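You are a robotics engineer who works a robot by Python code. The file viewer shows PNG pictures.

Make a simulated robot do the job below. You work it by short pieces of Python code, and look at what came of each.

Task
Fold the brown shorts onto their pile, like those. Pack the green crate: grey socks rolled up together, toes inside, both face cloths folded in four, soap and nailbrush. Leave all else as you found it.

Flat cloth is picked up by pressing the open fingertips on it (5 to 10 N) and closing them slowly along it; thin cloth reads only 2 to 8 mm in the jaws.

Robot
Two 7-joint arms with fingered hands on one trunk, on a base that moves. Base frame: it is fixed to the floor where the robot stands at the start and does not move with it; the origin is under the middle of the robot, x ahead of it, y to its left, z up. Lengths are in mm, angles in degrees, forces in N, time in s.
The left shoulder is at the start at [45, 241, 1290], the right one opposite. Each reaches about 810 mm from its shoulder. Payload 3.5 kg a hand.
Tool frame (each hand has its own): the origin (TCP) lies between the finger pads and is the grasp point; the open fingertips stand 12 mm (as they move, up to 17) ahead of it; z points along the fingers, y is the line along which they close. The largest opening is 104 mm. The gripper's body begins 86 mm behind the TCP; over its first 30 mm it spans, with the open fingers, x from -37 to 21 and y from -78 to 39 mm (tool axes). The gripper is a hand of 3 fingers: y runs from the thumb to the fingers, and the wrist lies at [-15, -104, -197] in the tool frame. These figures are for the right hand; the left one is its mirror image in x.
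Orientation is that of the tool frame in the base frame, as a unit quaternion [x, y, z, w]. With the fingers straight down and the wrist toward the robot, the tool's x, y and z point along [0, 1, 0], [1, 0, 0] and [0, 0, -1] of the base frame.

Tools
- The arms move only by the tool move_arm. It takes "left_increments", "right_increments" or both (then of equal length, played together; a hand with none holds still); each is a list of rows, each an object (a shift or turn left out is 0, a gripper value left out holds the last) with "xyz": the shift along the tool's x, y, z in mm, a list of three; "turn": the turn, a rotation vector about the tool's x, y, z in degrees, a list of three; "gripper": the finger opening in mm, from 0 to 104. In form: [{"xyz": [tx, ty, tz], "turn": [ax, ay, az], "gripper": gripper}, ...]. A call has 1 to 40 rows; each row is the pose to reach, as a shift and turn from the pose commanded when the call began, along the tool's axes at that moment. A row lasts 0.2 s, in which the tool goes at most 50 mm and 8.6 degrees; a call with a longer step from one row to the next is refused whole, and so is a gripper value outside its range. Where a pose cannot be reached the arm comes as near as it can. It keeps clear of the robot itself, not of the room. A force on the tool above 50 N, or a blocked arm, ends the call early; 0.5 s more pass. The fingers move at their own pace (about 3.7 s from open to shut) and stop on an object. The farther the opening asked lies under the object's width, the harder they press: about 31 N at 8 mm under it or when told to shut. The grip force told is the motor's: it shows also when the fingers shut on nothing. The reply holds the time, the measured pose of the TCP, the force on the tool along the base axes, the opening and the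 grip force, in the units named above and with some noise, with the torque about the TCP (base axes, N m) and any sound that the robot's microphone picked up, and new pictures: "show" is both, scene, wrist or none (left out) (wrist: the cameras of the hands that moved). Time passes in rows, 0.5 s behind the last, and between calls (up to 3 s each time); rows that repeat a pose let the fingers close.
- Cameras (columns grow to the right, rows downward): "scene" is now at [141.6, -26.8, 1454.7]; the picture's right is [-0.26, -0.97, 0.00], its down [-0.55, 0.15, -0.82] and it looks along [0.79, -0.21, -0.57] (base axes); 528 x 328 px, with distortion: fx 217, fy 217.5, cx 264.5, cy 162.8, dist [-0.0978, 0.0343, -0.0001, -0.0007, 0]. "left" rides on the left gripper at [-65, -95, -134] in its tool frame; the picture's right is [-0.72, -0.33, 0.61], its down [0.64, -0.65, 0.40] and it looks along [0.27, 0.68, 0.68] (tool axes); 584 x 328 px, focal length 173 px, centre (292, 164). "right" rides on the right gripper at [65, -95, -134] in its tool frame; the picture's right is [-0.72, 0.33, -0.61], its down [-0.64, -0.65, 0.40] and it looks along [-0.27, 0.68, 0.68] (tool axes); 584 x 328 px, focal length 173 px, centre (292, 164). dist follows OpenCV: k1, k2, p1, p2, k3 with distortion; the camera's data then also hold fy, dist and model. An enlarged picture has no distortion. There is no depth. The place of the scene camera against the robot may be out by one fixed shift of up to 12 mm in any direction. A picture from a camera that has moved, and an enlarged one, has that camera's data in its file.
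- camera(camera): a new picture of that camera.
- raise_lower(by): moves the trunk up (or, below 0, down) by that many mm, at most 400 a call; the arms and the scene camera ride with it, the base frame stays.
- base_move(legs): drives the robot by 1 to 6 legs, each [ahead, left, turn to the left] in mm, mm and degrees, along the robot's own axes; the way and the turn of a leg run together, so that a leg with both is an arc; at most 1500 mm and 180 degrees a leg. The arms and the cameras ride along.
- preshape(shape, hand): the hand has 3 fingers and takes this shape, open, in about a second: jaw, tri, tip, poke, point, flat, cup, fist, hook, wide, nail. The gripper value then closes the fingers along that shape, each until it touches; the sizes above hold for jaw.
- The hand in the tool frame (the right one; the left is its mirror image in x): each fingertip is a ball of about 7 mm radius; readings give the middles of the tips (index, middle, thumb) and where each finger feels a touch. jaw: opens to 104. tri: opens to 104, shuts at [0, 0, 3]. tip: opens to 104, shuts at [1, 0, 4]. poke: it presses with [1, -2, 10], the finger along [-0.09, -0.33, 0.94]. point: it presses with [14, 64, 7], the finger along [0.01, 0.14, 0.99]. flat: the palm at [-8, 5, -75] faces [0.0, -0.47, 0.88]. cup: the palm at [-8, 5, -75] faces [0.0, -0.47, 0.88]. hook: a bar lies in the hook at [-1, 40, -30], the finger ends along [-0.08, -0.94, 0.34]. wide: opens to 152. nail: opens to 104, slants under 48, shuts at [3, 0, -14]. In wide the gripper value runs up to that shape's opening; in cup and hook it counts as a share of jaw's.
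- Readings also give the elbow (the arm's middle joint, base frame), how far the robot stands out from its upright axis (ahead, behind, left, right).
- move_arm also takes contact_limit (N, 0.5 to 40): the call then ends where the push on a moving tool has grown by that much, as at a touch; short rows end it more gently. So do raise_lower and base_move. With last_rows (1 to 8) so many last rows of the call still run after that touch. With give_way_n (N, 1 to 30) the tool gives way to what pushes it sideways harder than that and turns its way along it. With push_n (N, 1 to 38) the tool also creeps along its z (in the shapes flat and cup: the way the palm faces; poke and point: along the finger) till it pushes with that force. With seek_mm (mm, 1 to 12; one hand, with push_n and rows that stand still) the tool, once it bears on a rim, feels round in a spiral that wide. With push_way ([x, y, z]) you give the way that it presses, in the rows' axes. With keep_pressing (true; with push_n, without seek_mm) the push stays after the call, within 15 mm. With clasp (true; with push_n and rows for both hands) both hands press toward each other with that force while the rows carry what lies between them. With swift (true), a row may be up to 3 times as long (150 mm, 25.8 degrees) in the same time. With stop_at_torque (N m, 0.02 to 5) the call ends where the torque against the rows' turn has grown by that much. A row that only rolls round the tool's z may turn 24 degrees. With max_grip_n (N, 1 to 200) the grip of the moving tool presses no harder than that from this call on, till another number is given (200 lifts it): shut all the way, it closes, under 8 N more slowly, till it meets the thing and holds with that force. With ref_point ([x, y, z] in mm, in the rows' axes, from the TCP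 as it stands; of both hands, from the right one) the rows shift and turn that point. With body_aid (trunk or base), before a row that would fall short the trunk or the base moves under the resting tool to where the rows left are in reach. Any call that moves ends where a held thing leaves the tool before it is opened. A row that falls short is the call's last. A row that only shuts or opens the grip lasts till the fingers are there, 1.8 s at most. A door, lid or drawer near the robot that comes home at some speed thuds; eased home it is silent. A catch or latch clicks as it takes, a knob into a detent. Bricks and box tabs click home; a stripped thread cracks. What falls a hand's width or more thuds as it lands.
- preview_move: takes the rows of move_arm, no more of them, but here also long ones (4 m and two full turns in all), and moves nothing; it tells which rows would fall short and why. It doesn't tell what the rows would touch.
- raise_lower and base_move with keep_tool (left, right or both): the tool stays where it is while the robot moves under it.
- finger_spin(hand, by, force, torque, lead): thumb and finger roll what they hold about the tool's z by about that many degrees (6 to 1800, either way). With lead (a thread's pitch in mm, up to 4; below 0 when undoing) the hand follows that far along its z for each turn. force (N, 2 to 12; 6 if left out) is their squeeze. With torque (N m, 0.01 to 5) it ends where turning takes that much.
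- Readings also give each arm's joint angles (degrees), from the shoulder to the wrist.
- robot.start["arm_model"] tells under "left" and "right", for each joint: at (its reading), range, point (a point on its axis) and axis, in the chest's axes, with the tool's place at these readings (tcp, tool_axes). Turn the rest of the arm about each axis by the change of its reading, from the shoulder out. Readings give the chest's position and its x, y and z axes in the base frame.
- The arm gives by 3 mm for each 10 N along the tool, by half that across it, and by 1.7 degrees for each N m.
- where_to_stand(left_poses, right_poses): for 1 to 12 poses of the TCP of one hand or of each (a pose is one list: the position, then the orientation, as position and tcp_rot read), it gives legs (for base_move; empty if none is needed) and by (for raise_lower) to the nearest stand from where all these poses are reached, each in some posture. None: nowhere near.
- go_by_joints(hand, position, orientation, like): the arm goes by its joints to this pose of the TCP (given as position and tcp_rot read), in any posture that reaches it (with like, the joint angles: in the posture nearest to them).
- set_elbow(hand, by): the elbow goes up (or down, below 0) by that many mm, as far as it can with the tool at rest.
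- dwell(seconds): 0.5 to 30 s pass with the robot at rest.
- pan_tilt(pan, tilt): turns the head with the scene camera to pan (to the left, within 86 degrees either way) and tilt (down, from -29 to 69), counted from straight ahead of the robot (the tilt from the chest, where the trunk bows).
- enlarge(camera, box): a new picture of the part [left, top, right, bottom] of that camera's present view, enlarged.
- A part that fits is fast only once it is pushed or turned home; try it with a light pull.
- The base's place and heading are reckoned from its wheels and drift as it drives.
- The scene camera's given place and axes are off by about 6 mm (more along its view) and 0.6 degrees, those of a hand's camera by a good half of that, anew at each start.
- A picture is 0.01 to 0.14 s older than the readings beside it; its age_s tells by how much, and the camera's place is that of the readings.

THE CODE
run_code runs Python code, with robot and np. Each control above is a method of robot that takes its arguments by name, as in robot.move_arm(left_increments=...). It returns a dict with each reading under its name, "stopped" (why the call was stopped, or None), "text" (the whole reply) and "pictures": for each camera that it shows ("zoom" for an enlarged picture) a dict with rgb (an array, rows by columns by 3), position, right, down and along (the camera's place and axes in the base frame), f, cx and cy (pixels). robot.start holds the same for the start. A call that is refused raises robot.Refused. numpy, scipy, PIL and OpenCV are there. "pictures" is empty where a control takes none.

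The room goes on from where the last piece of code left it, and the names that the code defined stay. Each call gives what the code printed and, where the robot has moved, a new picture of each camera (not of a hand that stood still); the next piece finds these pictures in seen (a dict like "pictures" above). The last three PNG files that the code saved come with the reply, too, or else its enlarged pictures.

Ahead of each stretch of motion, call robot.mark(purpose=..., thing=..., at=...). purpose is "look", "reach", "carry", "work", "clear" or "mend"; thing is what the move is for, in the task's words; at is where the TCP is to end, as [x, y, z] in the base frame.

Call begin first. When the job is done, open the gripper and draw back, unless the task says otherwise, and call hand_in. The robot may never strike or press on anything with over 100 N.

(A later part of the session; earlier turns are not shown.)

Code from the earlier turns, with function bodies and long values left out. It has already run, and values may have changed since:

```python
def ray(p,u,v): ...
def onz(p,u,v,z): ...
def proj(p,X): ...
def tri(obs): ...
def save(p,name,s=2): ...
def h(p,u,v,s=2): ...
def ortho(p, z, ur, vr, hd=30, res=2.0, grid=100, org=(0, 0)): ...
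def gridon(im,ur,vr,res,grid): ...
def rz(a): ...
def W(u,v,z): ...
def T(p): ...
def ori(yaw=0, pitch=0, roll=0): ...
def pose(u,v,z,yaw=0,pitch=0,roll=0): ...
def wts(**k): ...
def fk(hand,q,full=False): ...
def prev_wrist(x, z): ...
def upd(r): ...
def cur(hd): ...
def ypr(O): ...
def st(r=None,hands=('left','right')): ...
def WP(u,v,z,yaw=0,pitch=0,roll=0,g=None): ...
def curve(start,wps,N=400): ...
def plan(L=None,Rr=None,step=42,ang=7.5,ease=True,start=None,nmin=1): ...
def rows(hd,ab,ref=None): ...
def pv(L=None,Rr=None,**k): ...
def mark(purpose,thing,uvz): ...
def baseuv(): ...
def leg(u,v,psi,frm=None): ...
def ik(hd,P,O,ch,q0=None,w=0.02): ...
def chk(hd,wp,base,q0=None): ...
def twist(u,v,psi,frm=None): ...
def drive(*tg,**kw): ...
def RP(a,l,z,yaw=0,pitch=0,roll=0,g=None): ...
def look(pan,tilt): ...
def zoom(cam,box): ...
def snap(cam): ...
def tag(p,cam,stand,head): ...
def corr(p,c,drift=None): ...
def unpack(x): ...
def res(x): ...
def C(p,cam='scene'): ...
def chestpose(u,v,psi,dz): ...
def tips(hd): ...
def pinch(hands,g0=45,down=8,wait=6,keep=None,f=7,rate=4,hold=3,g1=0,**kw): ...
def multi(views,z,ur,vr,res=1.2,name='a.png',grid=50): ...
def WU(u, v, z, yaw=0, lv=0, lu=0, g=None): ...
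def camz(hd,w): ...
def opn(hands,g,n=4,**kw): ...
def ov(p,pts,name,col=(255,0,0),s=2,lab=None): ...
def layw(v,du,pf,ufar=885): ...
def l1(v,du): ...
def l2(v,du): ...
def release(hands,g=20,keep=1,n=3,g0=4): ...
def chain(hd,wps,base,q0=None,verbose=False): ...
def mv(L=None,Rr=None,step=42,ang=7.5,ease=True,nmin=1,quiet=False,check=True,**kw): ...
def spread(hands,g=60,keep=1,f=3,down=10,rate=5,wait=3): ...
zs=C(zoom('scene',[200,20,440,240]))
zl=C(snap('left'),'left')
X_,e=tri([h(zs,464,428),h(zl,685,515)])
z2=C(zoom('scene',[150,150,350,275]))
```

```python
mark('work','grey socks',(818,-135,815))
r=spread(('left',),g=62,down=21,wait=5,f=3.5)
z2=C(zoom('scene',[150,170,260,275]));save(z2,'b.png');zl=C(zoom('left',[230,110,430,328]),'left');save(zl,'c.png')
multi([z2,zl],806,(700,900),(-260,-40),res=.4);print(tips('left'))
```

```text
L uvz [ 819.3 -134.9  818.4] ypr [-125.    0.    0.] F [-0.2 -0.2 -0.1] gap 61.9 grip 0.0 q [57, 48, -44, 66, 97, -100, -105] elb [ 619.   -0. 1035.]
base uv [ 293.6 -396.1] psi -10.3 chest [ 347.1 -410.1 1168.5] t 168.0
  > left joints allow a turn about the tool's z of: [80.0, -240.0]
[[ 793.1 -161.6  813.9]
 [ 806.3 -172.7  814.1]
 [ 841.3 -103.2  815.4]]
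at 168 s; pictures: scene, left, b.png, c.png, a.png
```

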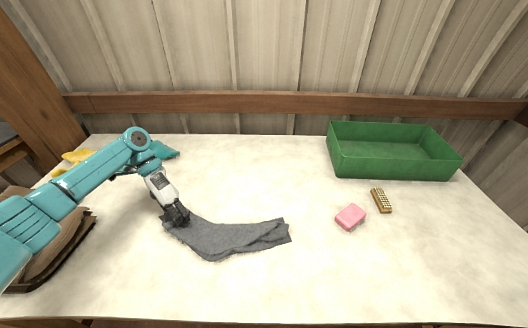

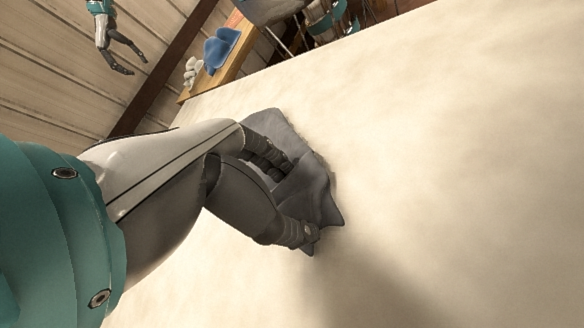

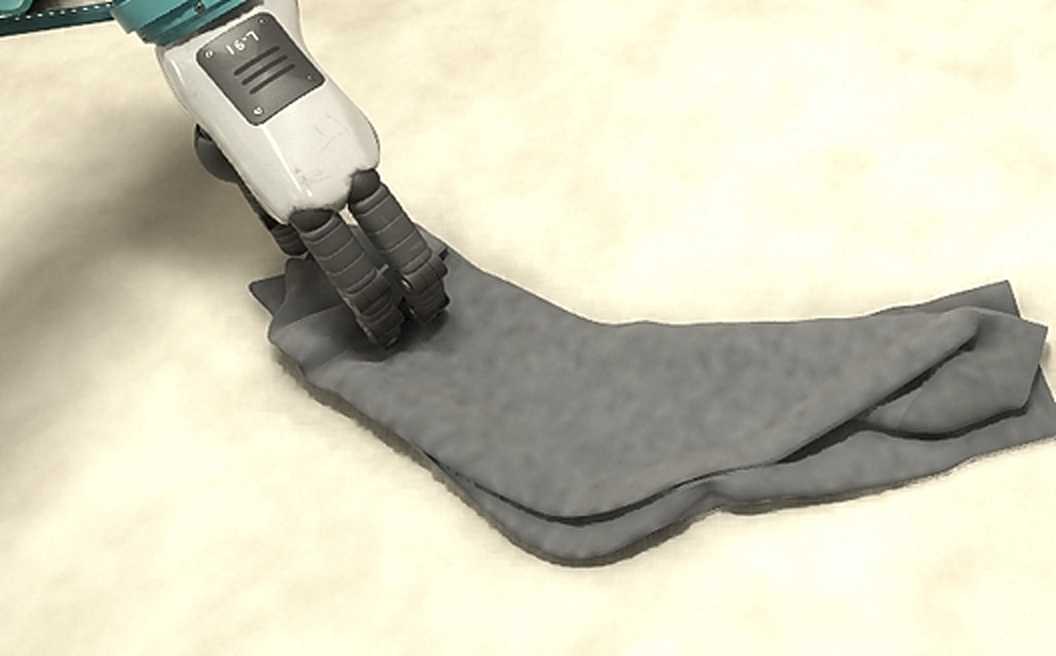

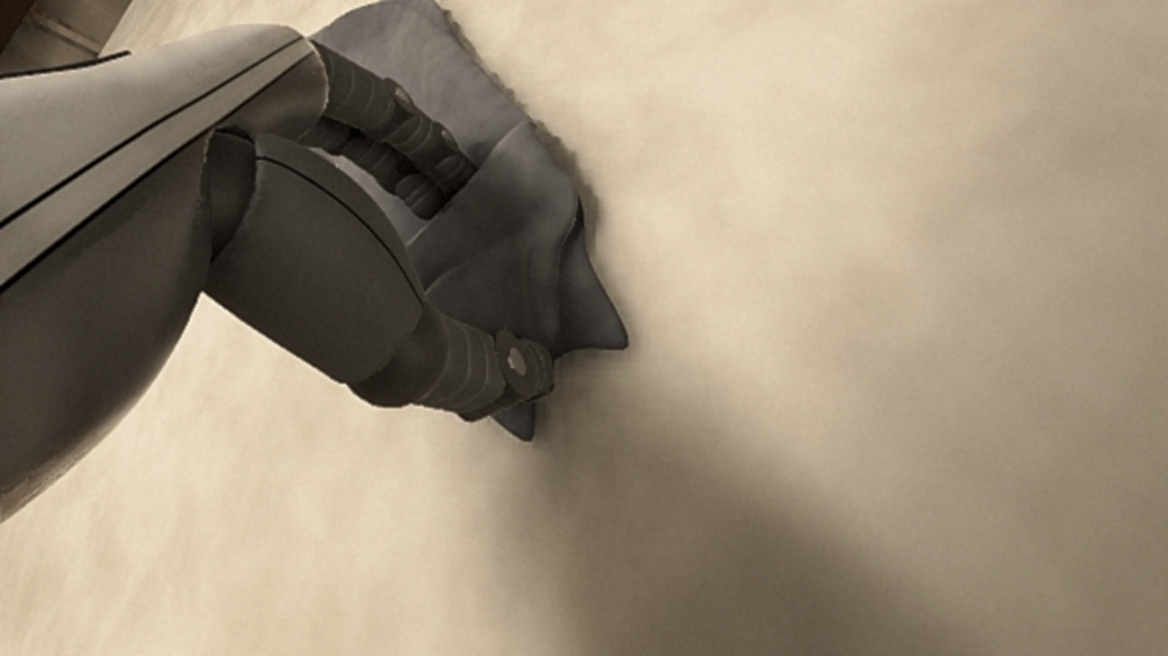

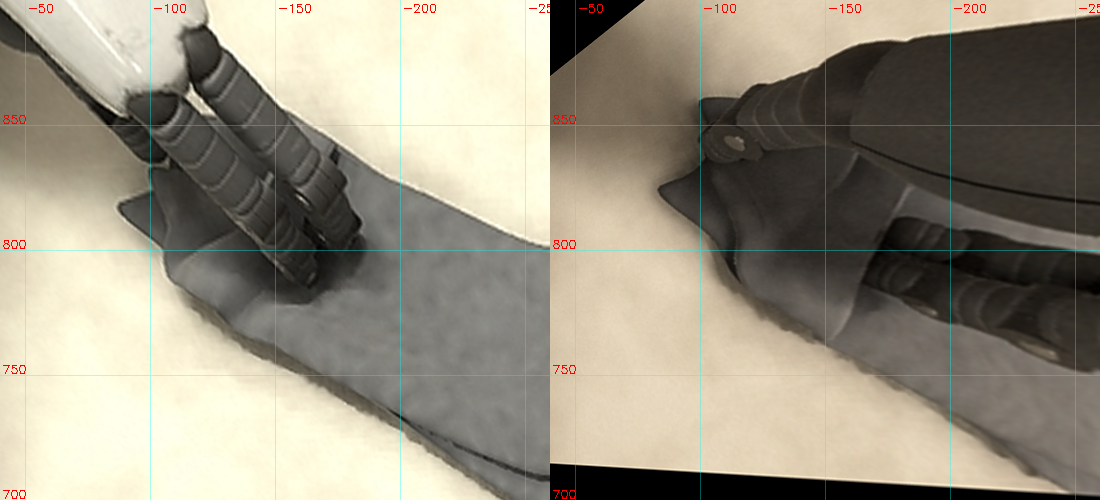

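```python
r=pinch(('left',),62,down=4,wait=3,f=6,keep={'left':.8},max_grip_n=12);print(tips('left'))
z2=C(zoom('scene',[150,170,260,275]));save(z2,'b.png');zl=C(zoom('left',[230,110,400,280]),'left');save(zl,'c.png')
```

```text
L uvz [ 806.2 -153.2  813.6] ypr [-125.    0.    0.] F [-0.5  1.   6.5] gap 10.9 grip 11.2 q [54, 49, -44, 72, 97, -98, -101] elb [ 610.    3. 1028.]
base uv [ 293.6 -396.1] psi -10.3 chest [ 346.7 -410.2 1168.5] t 172.9
  > left joints allow a turn about the tool's z of: [90.0, -180.0]
[[ 796.4 -158.6  811.3]
 [ 809.2 -168.1  812.2]
 [ 810.2 -147.   812.3]]
at 174 s; pictures: scene, left, b.png, c.png
```

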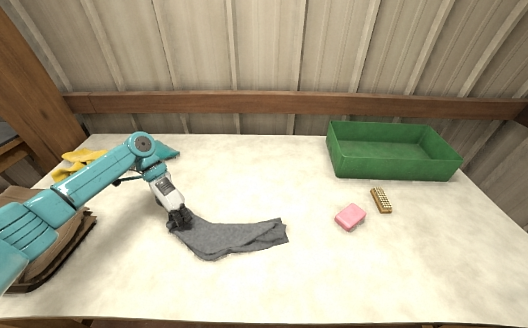

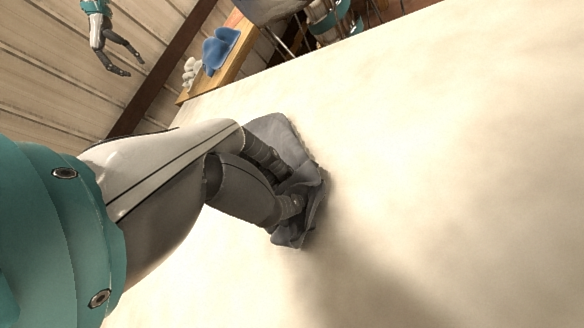

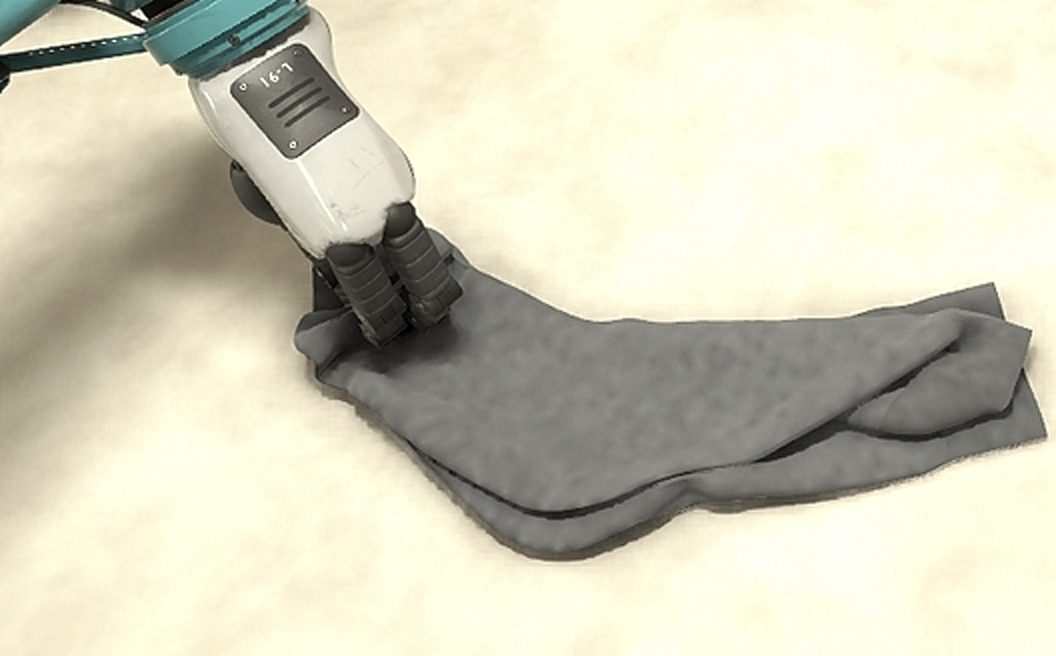

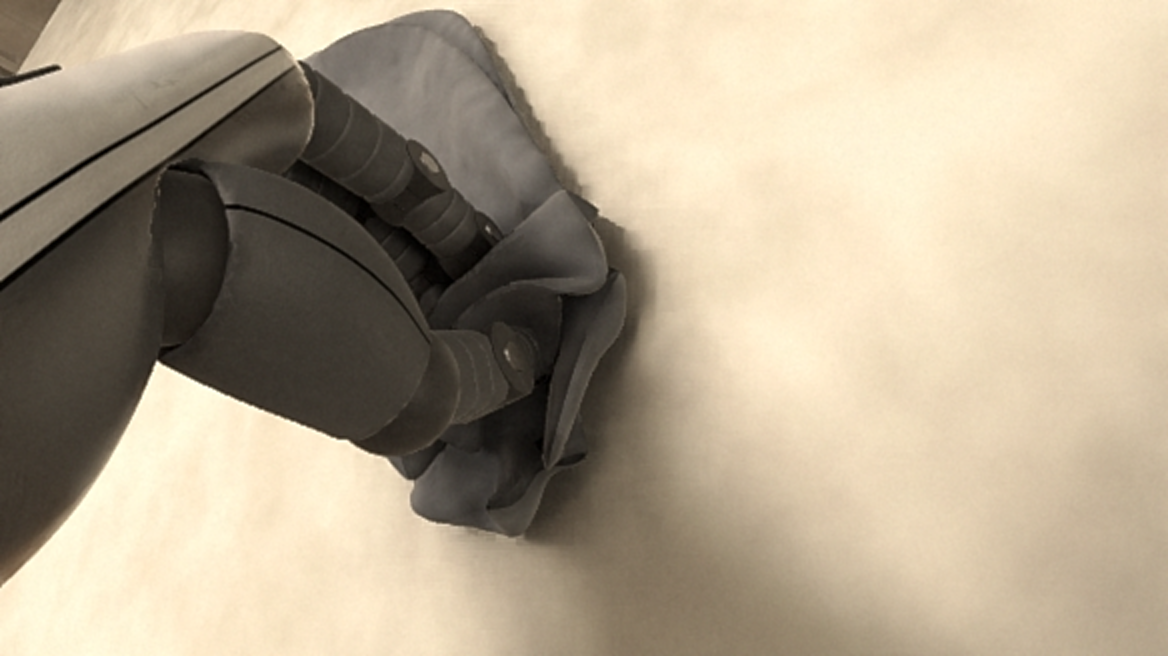

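```python
def RW(o,yaw,s,z,pitch,g=None,lat=0):
    c,sn=np.cos(np.radians(yaw)),np.sin(np.radians(yaw))
    return WP(o[0]+s*c-lat*sn,o[1]+s*sn+lat*c,z,yaw,pitch,0,g)
o=(806,-153)
r=mv(L=[RW(o,-125,3,828,-15),RW(o,-125,14,836,-40),RW(o,-125,20,831,-60)])
z2=C(zoom('scene',[150,150,280,275]));save(z2,'b.png');zl=C(zoom('left',[230,110,400,280]),'left');save(zl,'c.png')
```

```text
L uvz [ 794.5 -170.8  829.8] ypr [-125.  -60.   -0.] F [-1.1  1.8  3. ] gap 10.1 grip 11.6 q [57, 44, -66, 111, 42, -106, -58] elb [ 624.  -22. 1017.]
base uv [ 293.6 -396.1] psi -10.3 chest [ 346.7 -410.1 1168.5] t 178.1
  > left joints allow a turn about the tool's z of: [120.0, -240.0]
at 178 s; pictures: scene, left, b.png, c.png
```

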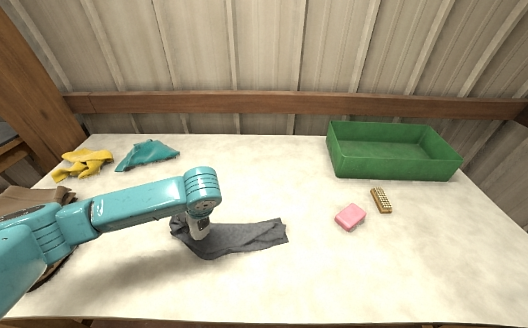

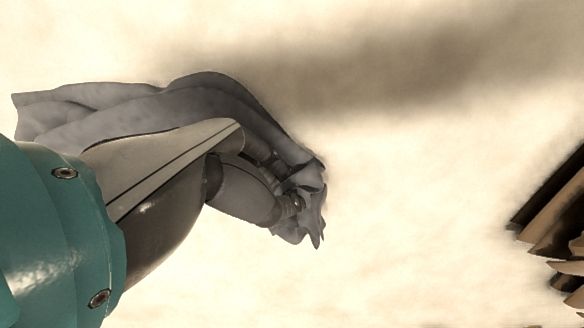

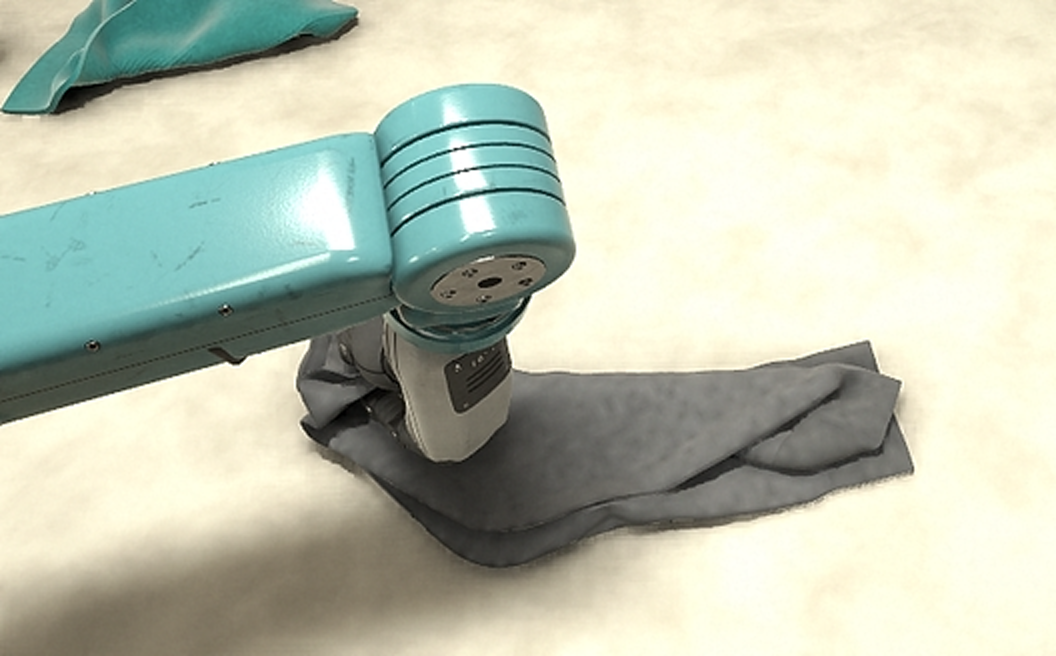

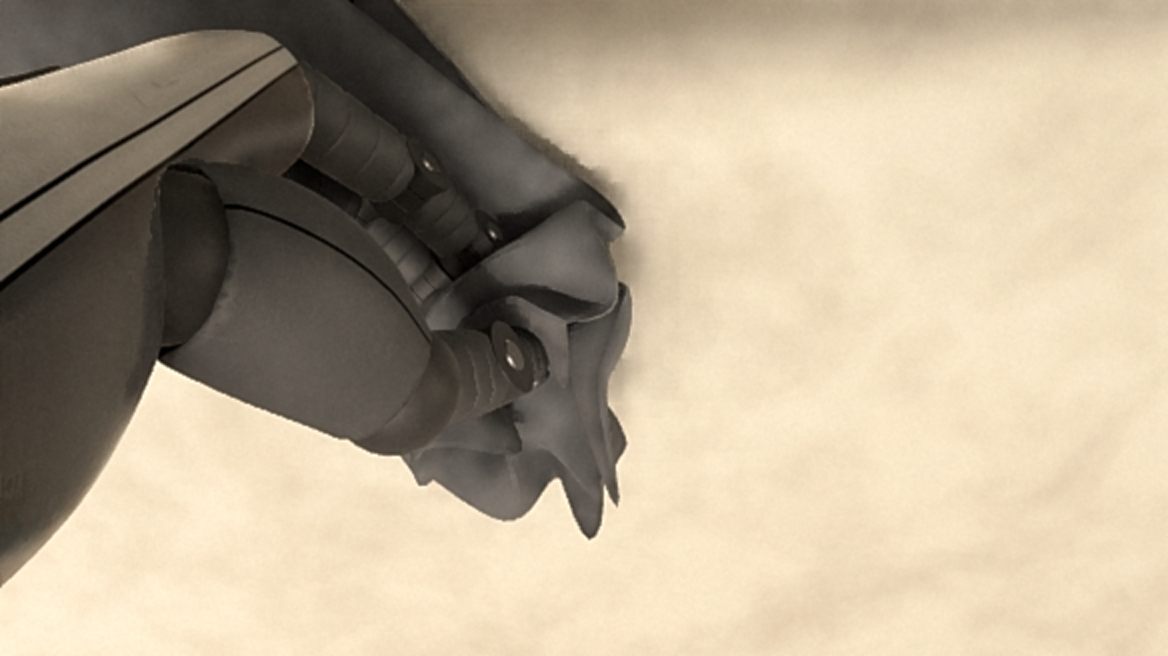

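```python
def unhook(g0,g1=26,out=50):
    # fingers stay, thumb opens; then slide out along -z, a little flatter
    d=(g1-g0)/2
    inc=[{'xyz':[0,-d*.5-1,0],'gripper':g1},{'xyz':[0,-d-1,0],'gripper':g1},{'xyz':[0,-d-1,-3],'gripper':g1}]
    inc+=[{'xyz':[0,-d-1+.25*a,-a],'gripper':g1} for a in np.linspace(12,out,3)]
    return upd(robot.move_arm(left_increments=[{'xyz':[float(x) for x in r_['xyz']],'gripper':float(r_['gripper'])} for r_ in inc]))
r=unhook(10,28,45)
r=mv(L=[RW(o,-125,50,895,-35,40),RW(o,-125,0,890,10,44)])
z2=C(zoom('scene',[150,170,260,275]));save(z2,'b.png');zl=C(zoom('left',[230,110,430,328]),'left');save(zl,'c.png')
multi([z2,zl],815,(700,900),(-280,-60),res=.4)
```

```text
L uvz [ 805.8 -153.9  889.5] ypr [-125.   10.    0.] F [-1.3 -0.4 -0.1] gap 42.1 grip 0.0 q [64, 52, -49, 68, 112, -104, -100] elb [ 624.   11. 1064.]
base uv [ 293.6 -396.1] psi -10.3 chest [ 347.1 -410.1 1168.1] t 182.8
  > left joints allow a turn about the tool's z of: [80.0, -250.0]
at 183 s; pictures: scene, left, b.png, c.png, a.png
```

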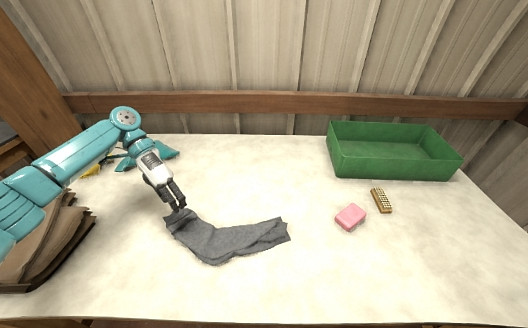

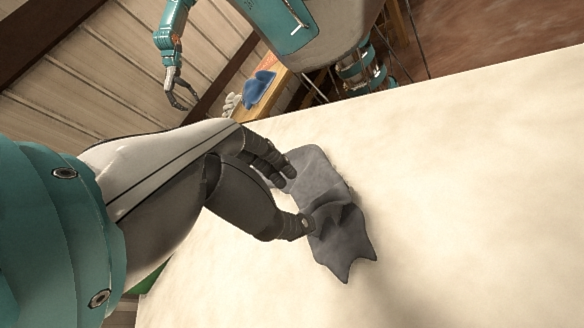

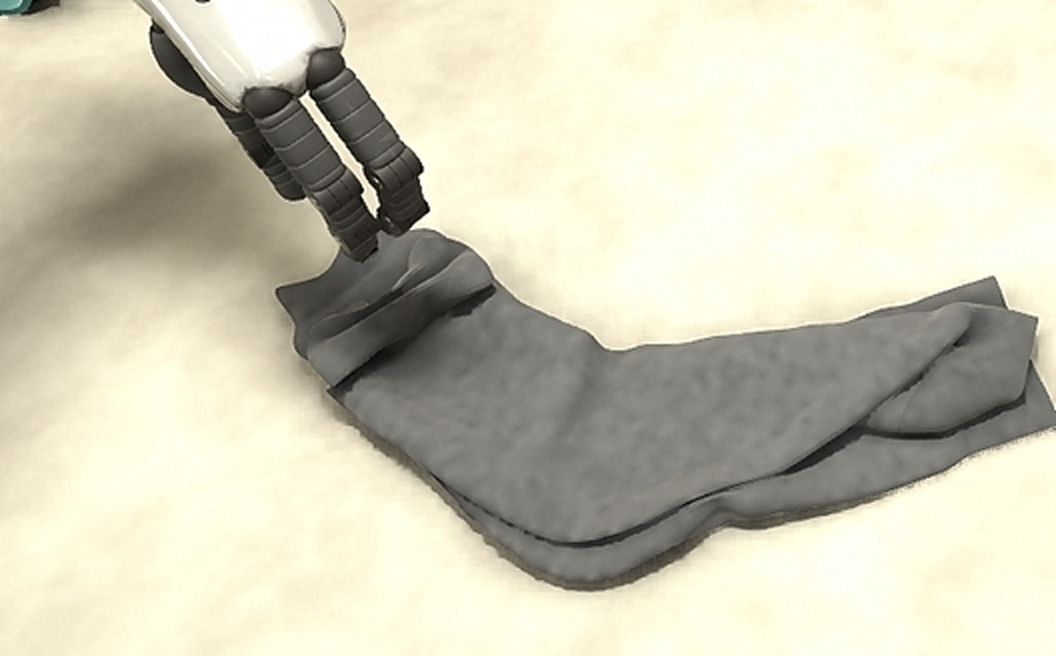

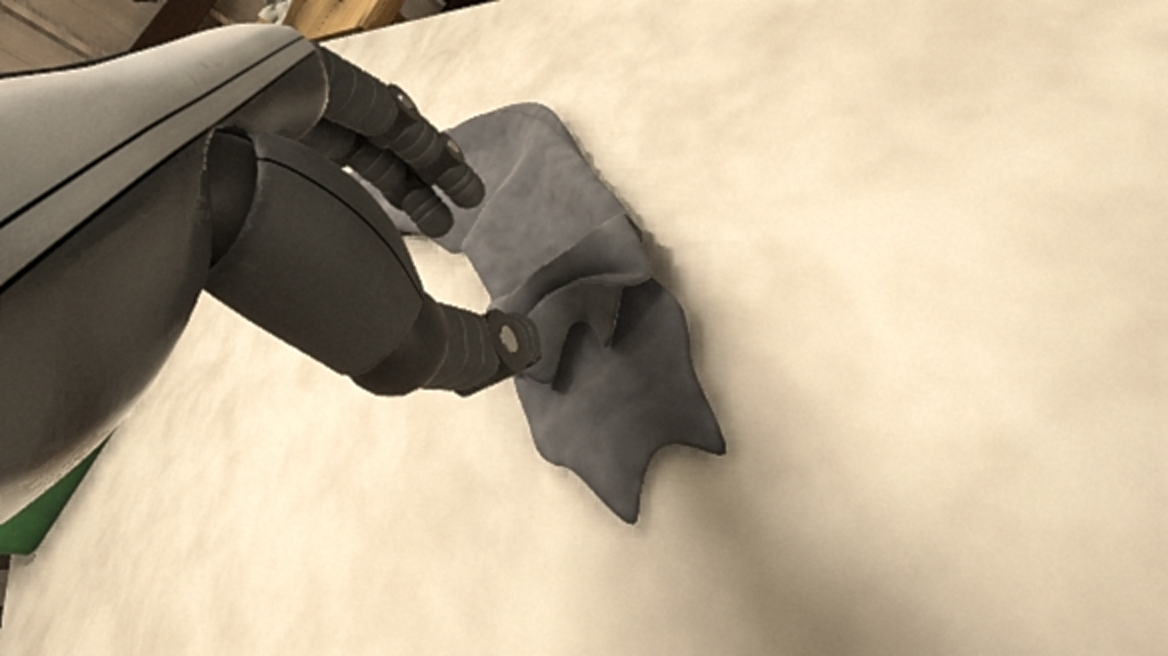

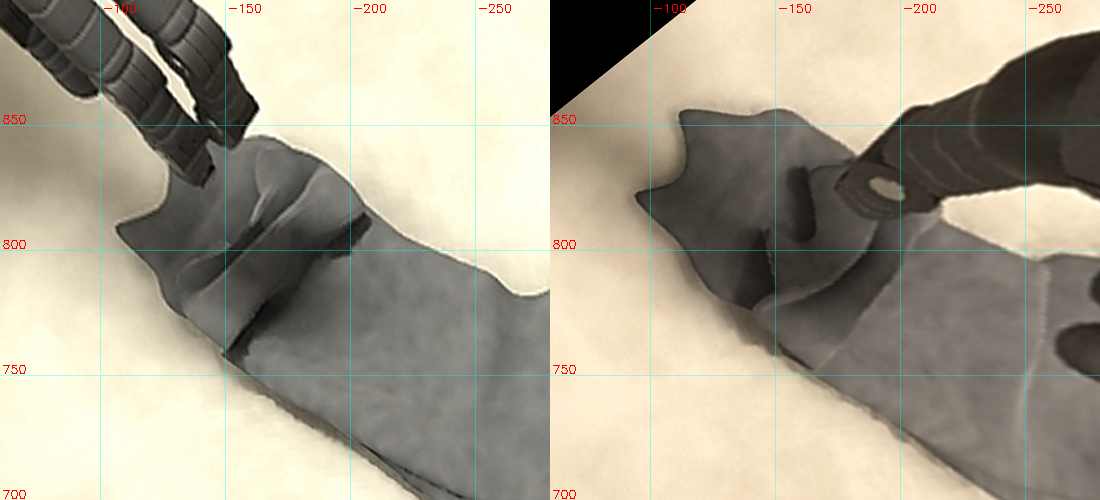

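```python
Xa,e=tri([h(z2,276,291),h(zl,724,452)]);print(T(Xa),e)
nt=T(onz(*h(zl,655,447),803));print('notch',nt,T(onz(*h(zl,632,522),803)),T(onz(*h(zl,724,452),803)))
o=(nt[0],nt[1])
r=mv(L=[RW(o,-125,8,850,7,34),RW(o,-125,11,824,5,34)],quiet=True)
r=pinch(('left',),34,down=6,wait=5,f=5,keep={'left':.9},max_grip_n=12);print(tips('left'))
z2=C(zoom('scene',[150,170,260,275]));save(z2,'b.png');zl=C(zoom('left',[230,110,400,280]),'left');save(zl,'c.png')
```

```text
[820.4 -98.7 799.7] [2.0, 2.0]
notch [ 832.2 -120.3  803. ] [ 857.4 -118.2  803. ] [822.  -98.7 803. ]
L uvz [ 818.2 -140.6  812.1] ypr [-125.    5.    0.] F [-0.9  0.8  5.6] gap 8.3 grip 11.8 q [60, 47, -51, 59, 104, -99, -110] elb [ 627.   -6. 1041.]
base uv [ 293.6 -396.1] psi -10.3 chest [ 346.8 -410.1 1168.1] t 187.9
  > left joints allow a turn about the tool's z of: [80.0, -250.0]
[[ 808.8 -143.8  809.7]
 [ 822.2 -153.9  811.3]
 [ 821.8 -135.3  811.2]]
at 188 s; pictures: scene, left, b.png, c.png
```

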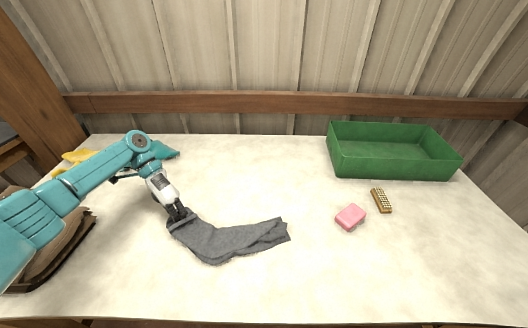

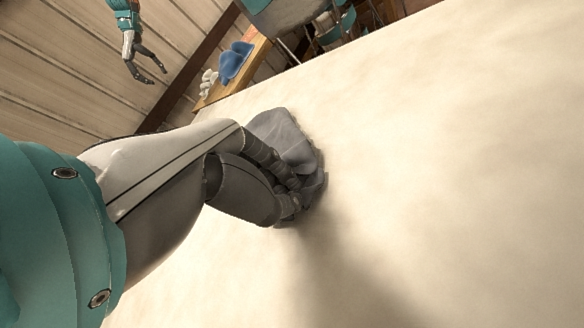

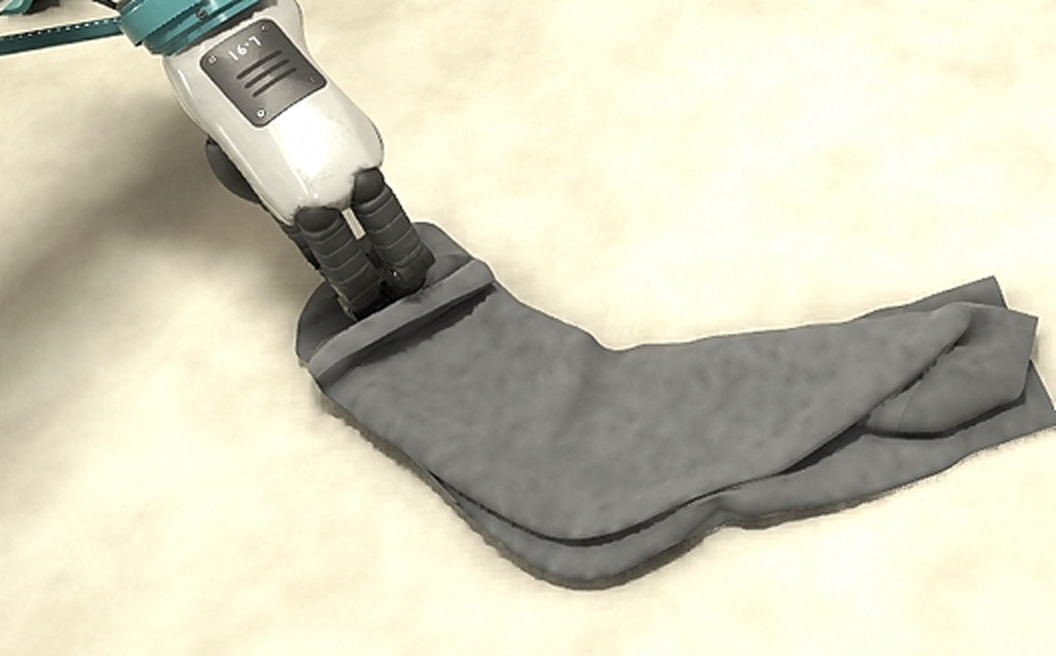

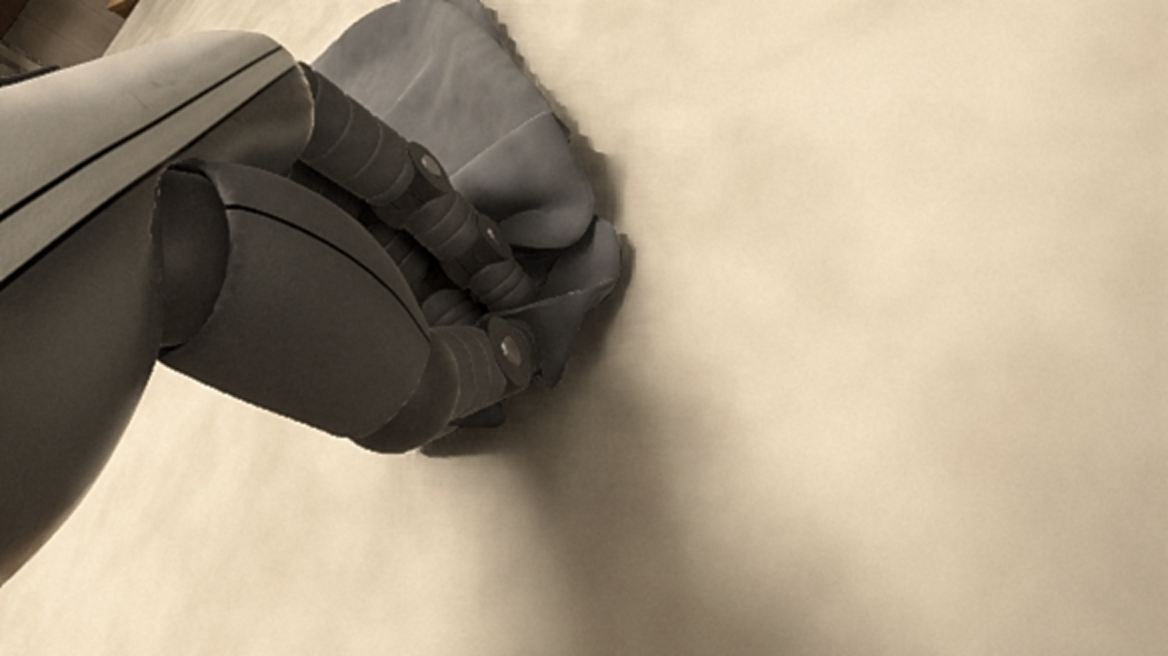

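```python
o=(818,-140.6)
r=mv(L=[RW(o,-125,4,838,-8),RW(o,-125,35,856,-28),RW(o,-125,70,850,-48),RW(o,-125,88,836,-58)])
z2=C(zoom('scene',[150,150,280,275]));save(z2,'b.png');zl=C(zoom('left',[230,110,400,280]),'left');save(zl,'c.png')
```

```text
L uvz [ 767.2 -212.4  833.7] ypr [-125.  -58.   -0.] F [-0.   1.4 -1.5] gap 6.5 grip 11.5 q [66, 40, -77, 114, 48, -107, -46] elb [ 648.  -42. 1033.]
base uv [ 293.6 -396.1] psi -10.3 chest [ 347.3 -410.1 1167.6] t 190.3
  > left joints allow a turn about the tool's z of: [120.0, -210.0]
at 190 s; pictures: scene, left, b.png, c.png
```

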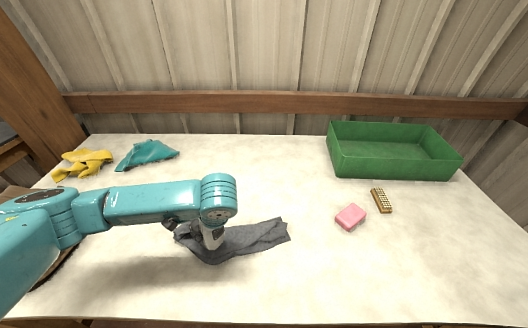

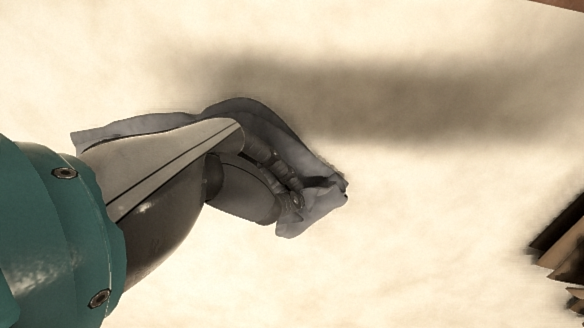

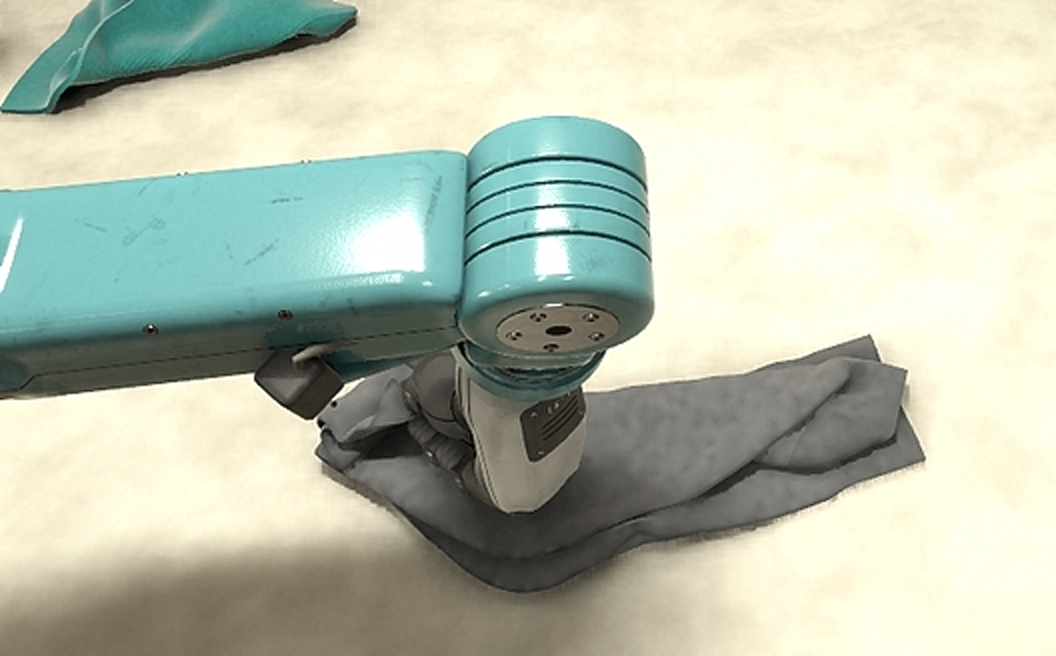

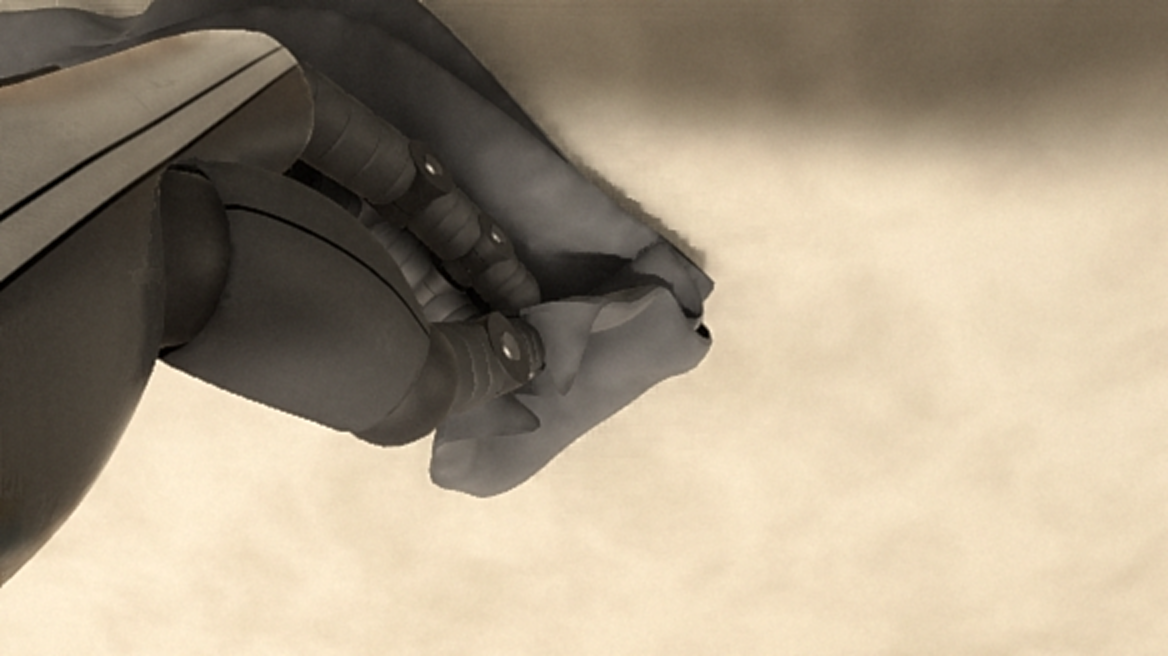

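```python
r=mv(L=[RW(o,-125,98,835,-58)],quiet=True)
r=upd(robot.move_arm(left_increments=[{'gripper':16}]))
r=mv(L=[RW(o,-125,135,837,-55,18),RW(o,-125,130,885,-35,40),RW(o,-125,75,890,10,50)])
z2=C(zoom('scene',[150,170,260,275]));save(z2,'b.png');zl=C(zoom('left',[230,110,430,328]),'left');save(zl,'c.png')
multi([z2,zl],820,(680,880),(-300,-80),res=.4)
```

```text
L uvz [ 775.1 -202.7  890.4] ypr [-125.   10.    0.] F [-1.2 -0.3  0.2] gap 48.9 grip 0.0 q [64, 55, -56, 83, 118, -94, -92] elb [ 614.   24. 1069.]
base uv [ 293.6 -396.1] psi -10.3 chest [ 347.  -410.  1168.5] t 194.7
  > left joints allow a turn about the tool's z of: [100.0, -230.0]
at 195 s; pictures: scene, left, b.png, c.png, a.png
```

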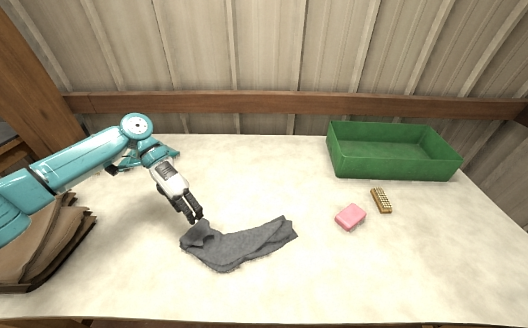

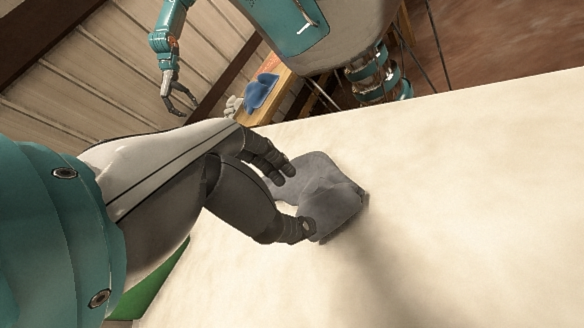

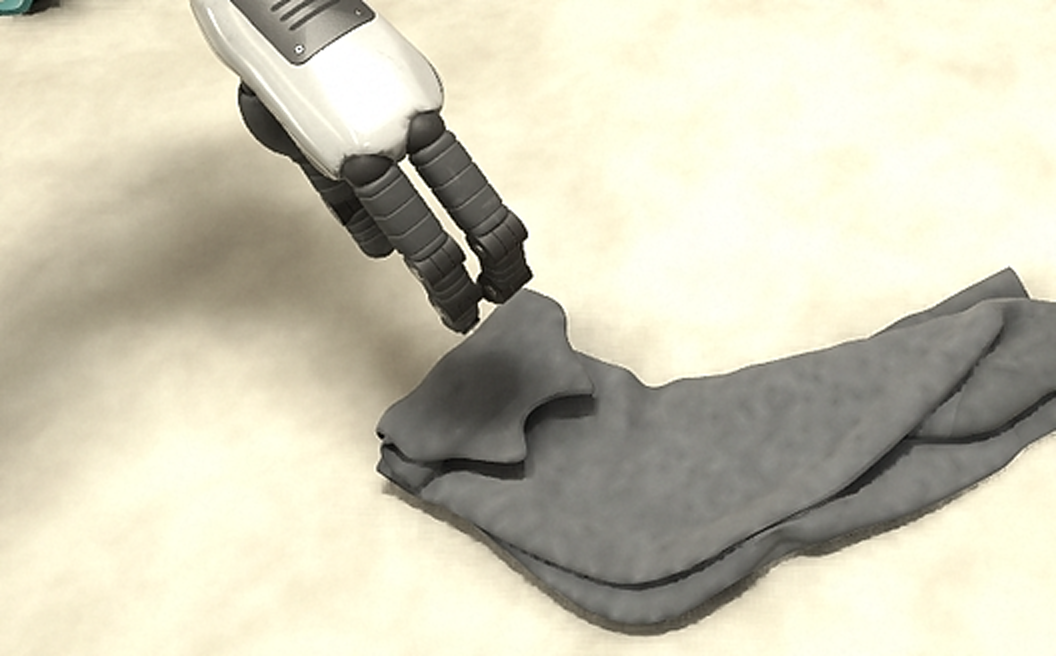

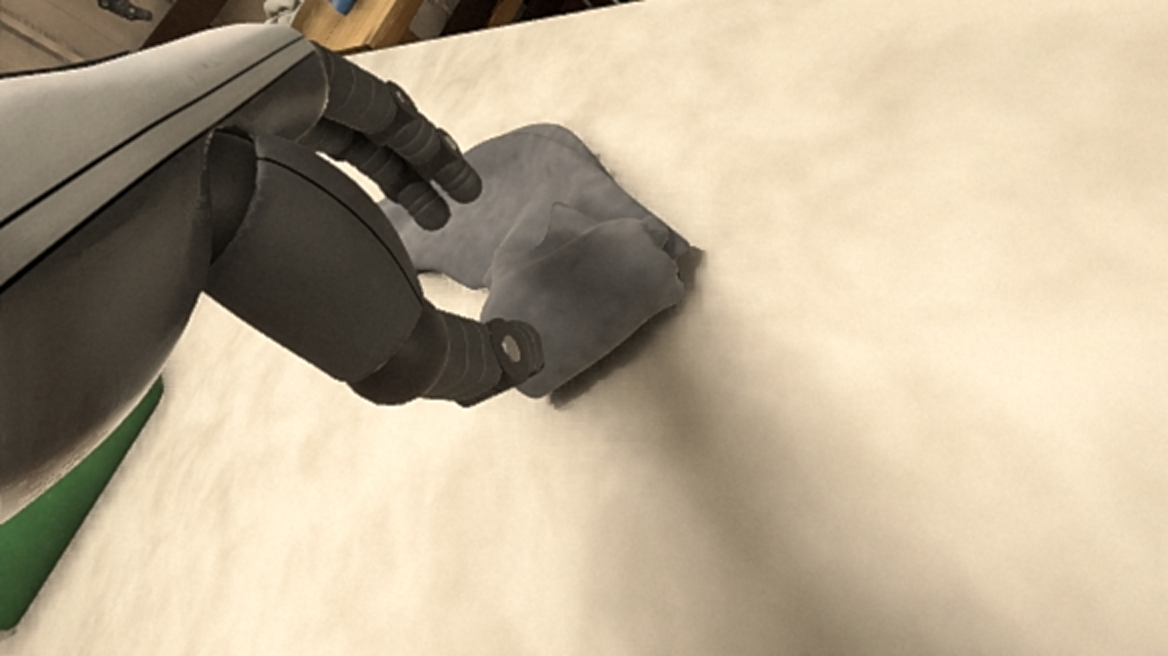

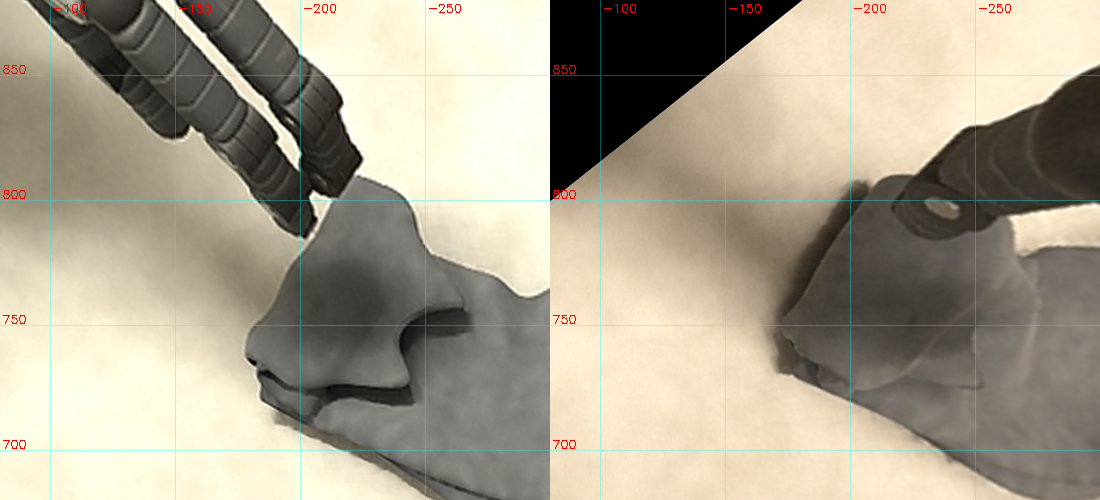

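```python
def grab(o,yaw,a,ht,pitch=28,fmax=8,gend=8):
    # o: middle of the rear edge; a: length; ht: top of the packet
    th=np.array([-12.,808.]);pr=np.radians(pitch);y=np.array([np.cos(pr),np.sin(pr)]);zt=np.array([np.sin(pr),-np.cos(pr)])
    d=max((a-2+12)/np.cos(pr),(ht+6-808)/np.sin(pr)*.9);g=d-14
    c=th+y*d/2-zt*3.5
    r=mv(L=[RW(o,yaw,c[0]-12,c[1]+32,pitch,g),RW(o,yaw,c[0],c[1],pitch,g)],quiet=True)
    n=int((g-gend)/5)+1;ab=[]
    for i in range(1,n+3):
        k=min(i/n,1);gg=g+(gend-g)*k;gm=max(gg,20)
        t=th+np.array([.55*(g-gm),0.5]);cc=t+y*(gm+14)/2-zt*3.5
        ab.append(RW(o,yaw,cc[0],cc[1],pitch,0 if i>=n else gg))
    r=upd(robot.move_arm(left_increments=rows('left',ab),max_grip_n=fmax));st(r,('left',));print(tips('left'))
def shots(ur=None,vr=None,z=820,box=[160,160,310,290]):
    global z2,zl
    z2=C(zoom('scene',box));save(z2,'b.png');zl=C(zoom('left',[230,110,430,328]),'left');save(zl,'c.png')
    if ur: multi([z2,zl],z,ur,vr,res=.45)
o=(778,-196)
grab(o,-120,48,825);shots()
```

```text
L uvz [ 768.4 -212.6  818.1] ypr [-120.   28.    0.] F [-1.4 -0.9  1.2] gap 17.4 grip 8.1 q [55, 48, -56, 61, 128, -95, -108] elb [ 613.   -3. 1023.]
base uv [ 293.6 -396.1] psi -10.3 chest [ 347.1 -410.1 1168. ] t 198.8
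  > left joints allow a turn about the tool's z of: [80.0, -80.0]
[[ 758.  -220.   820.8]
 [ 770.9 -229.3  821.6]
 [ 773.2 -206.4  812.6]]
at 199 s; pictures: scene, left, b.png, c.png
```

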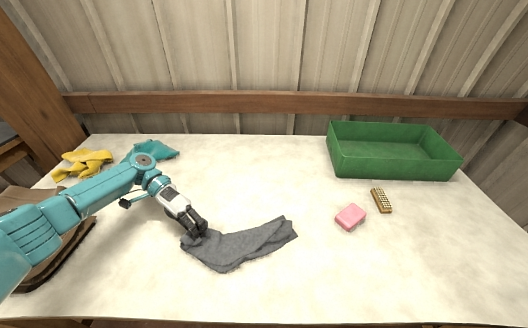

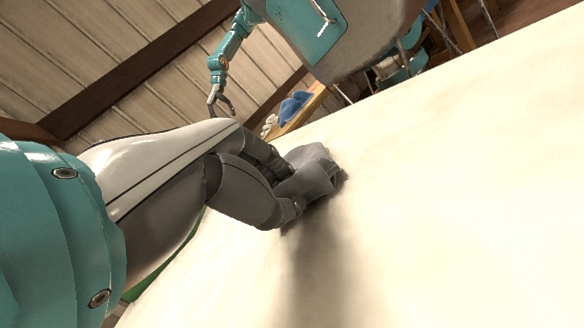

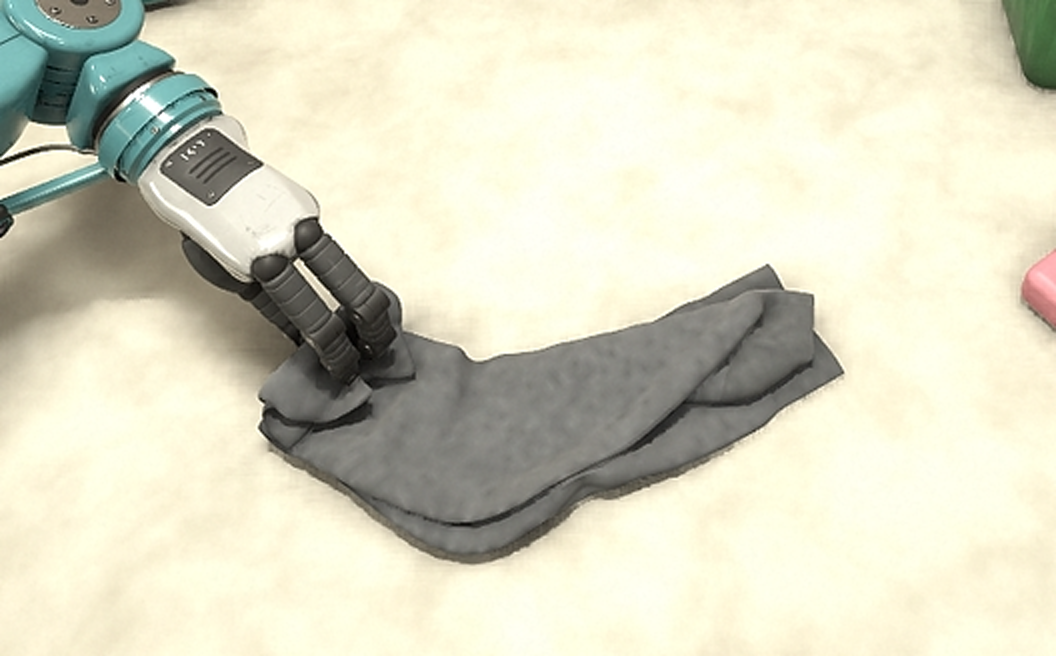

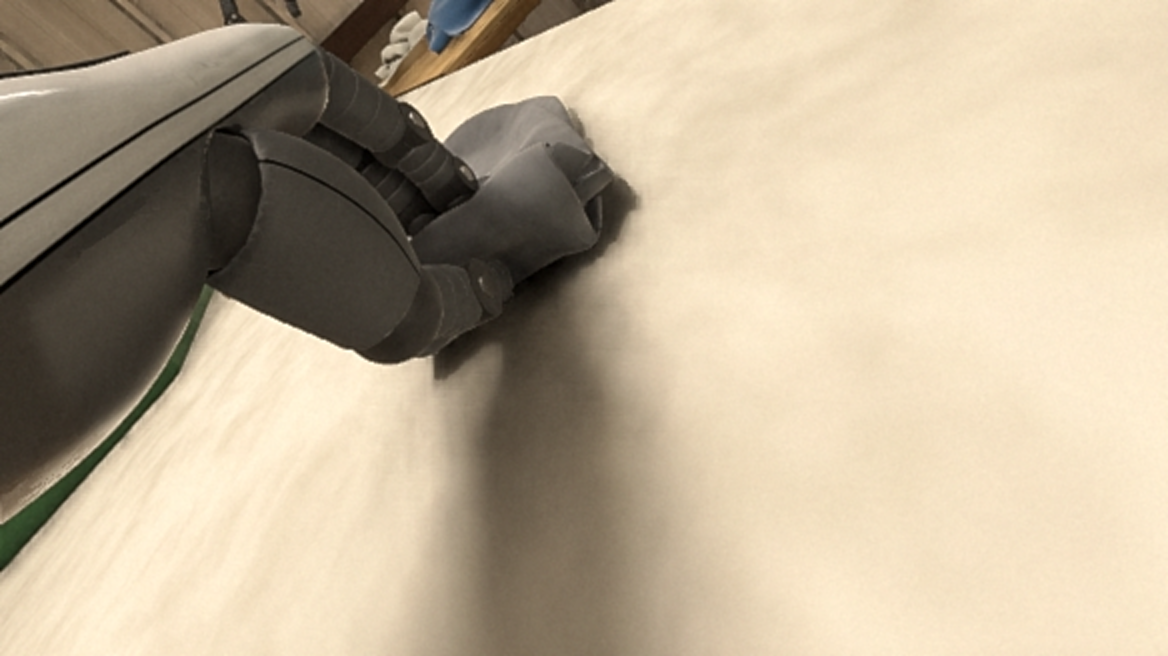

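```python
r=mv(L=[WP(763,-222,838,-116,0),WP(754,-242,846,-109,-32),WP(747,-260,840,-102,-64)])
shots()
```

```text
L uvz [ 747.2 -260.3  840.6] ypr [-102.  -64.   -0.] F [ 0.5  1.3 -2.6] gap 8.6 grip 7.8 q [81, 26, -95, 100, 64, -107, -16] elb [ 693. -121. 1074.]
base uv [ 293.6 -396.1] psi -10.3 chest [ 347.3 -410.  1167.6] t 202.2
  > left joints allow a turn about the tool's z of: [90.0, -100.0]
at 202 s; pictures: scene, left, b.png, c.png
```

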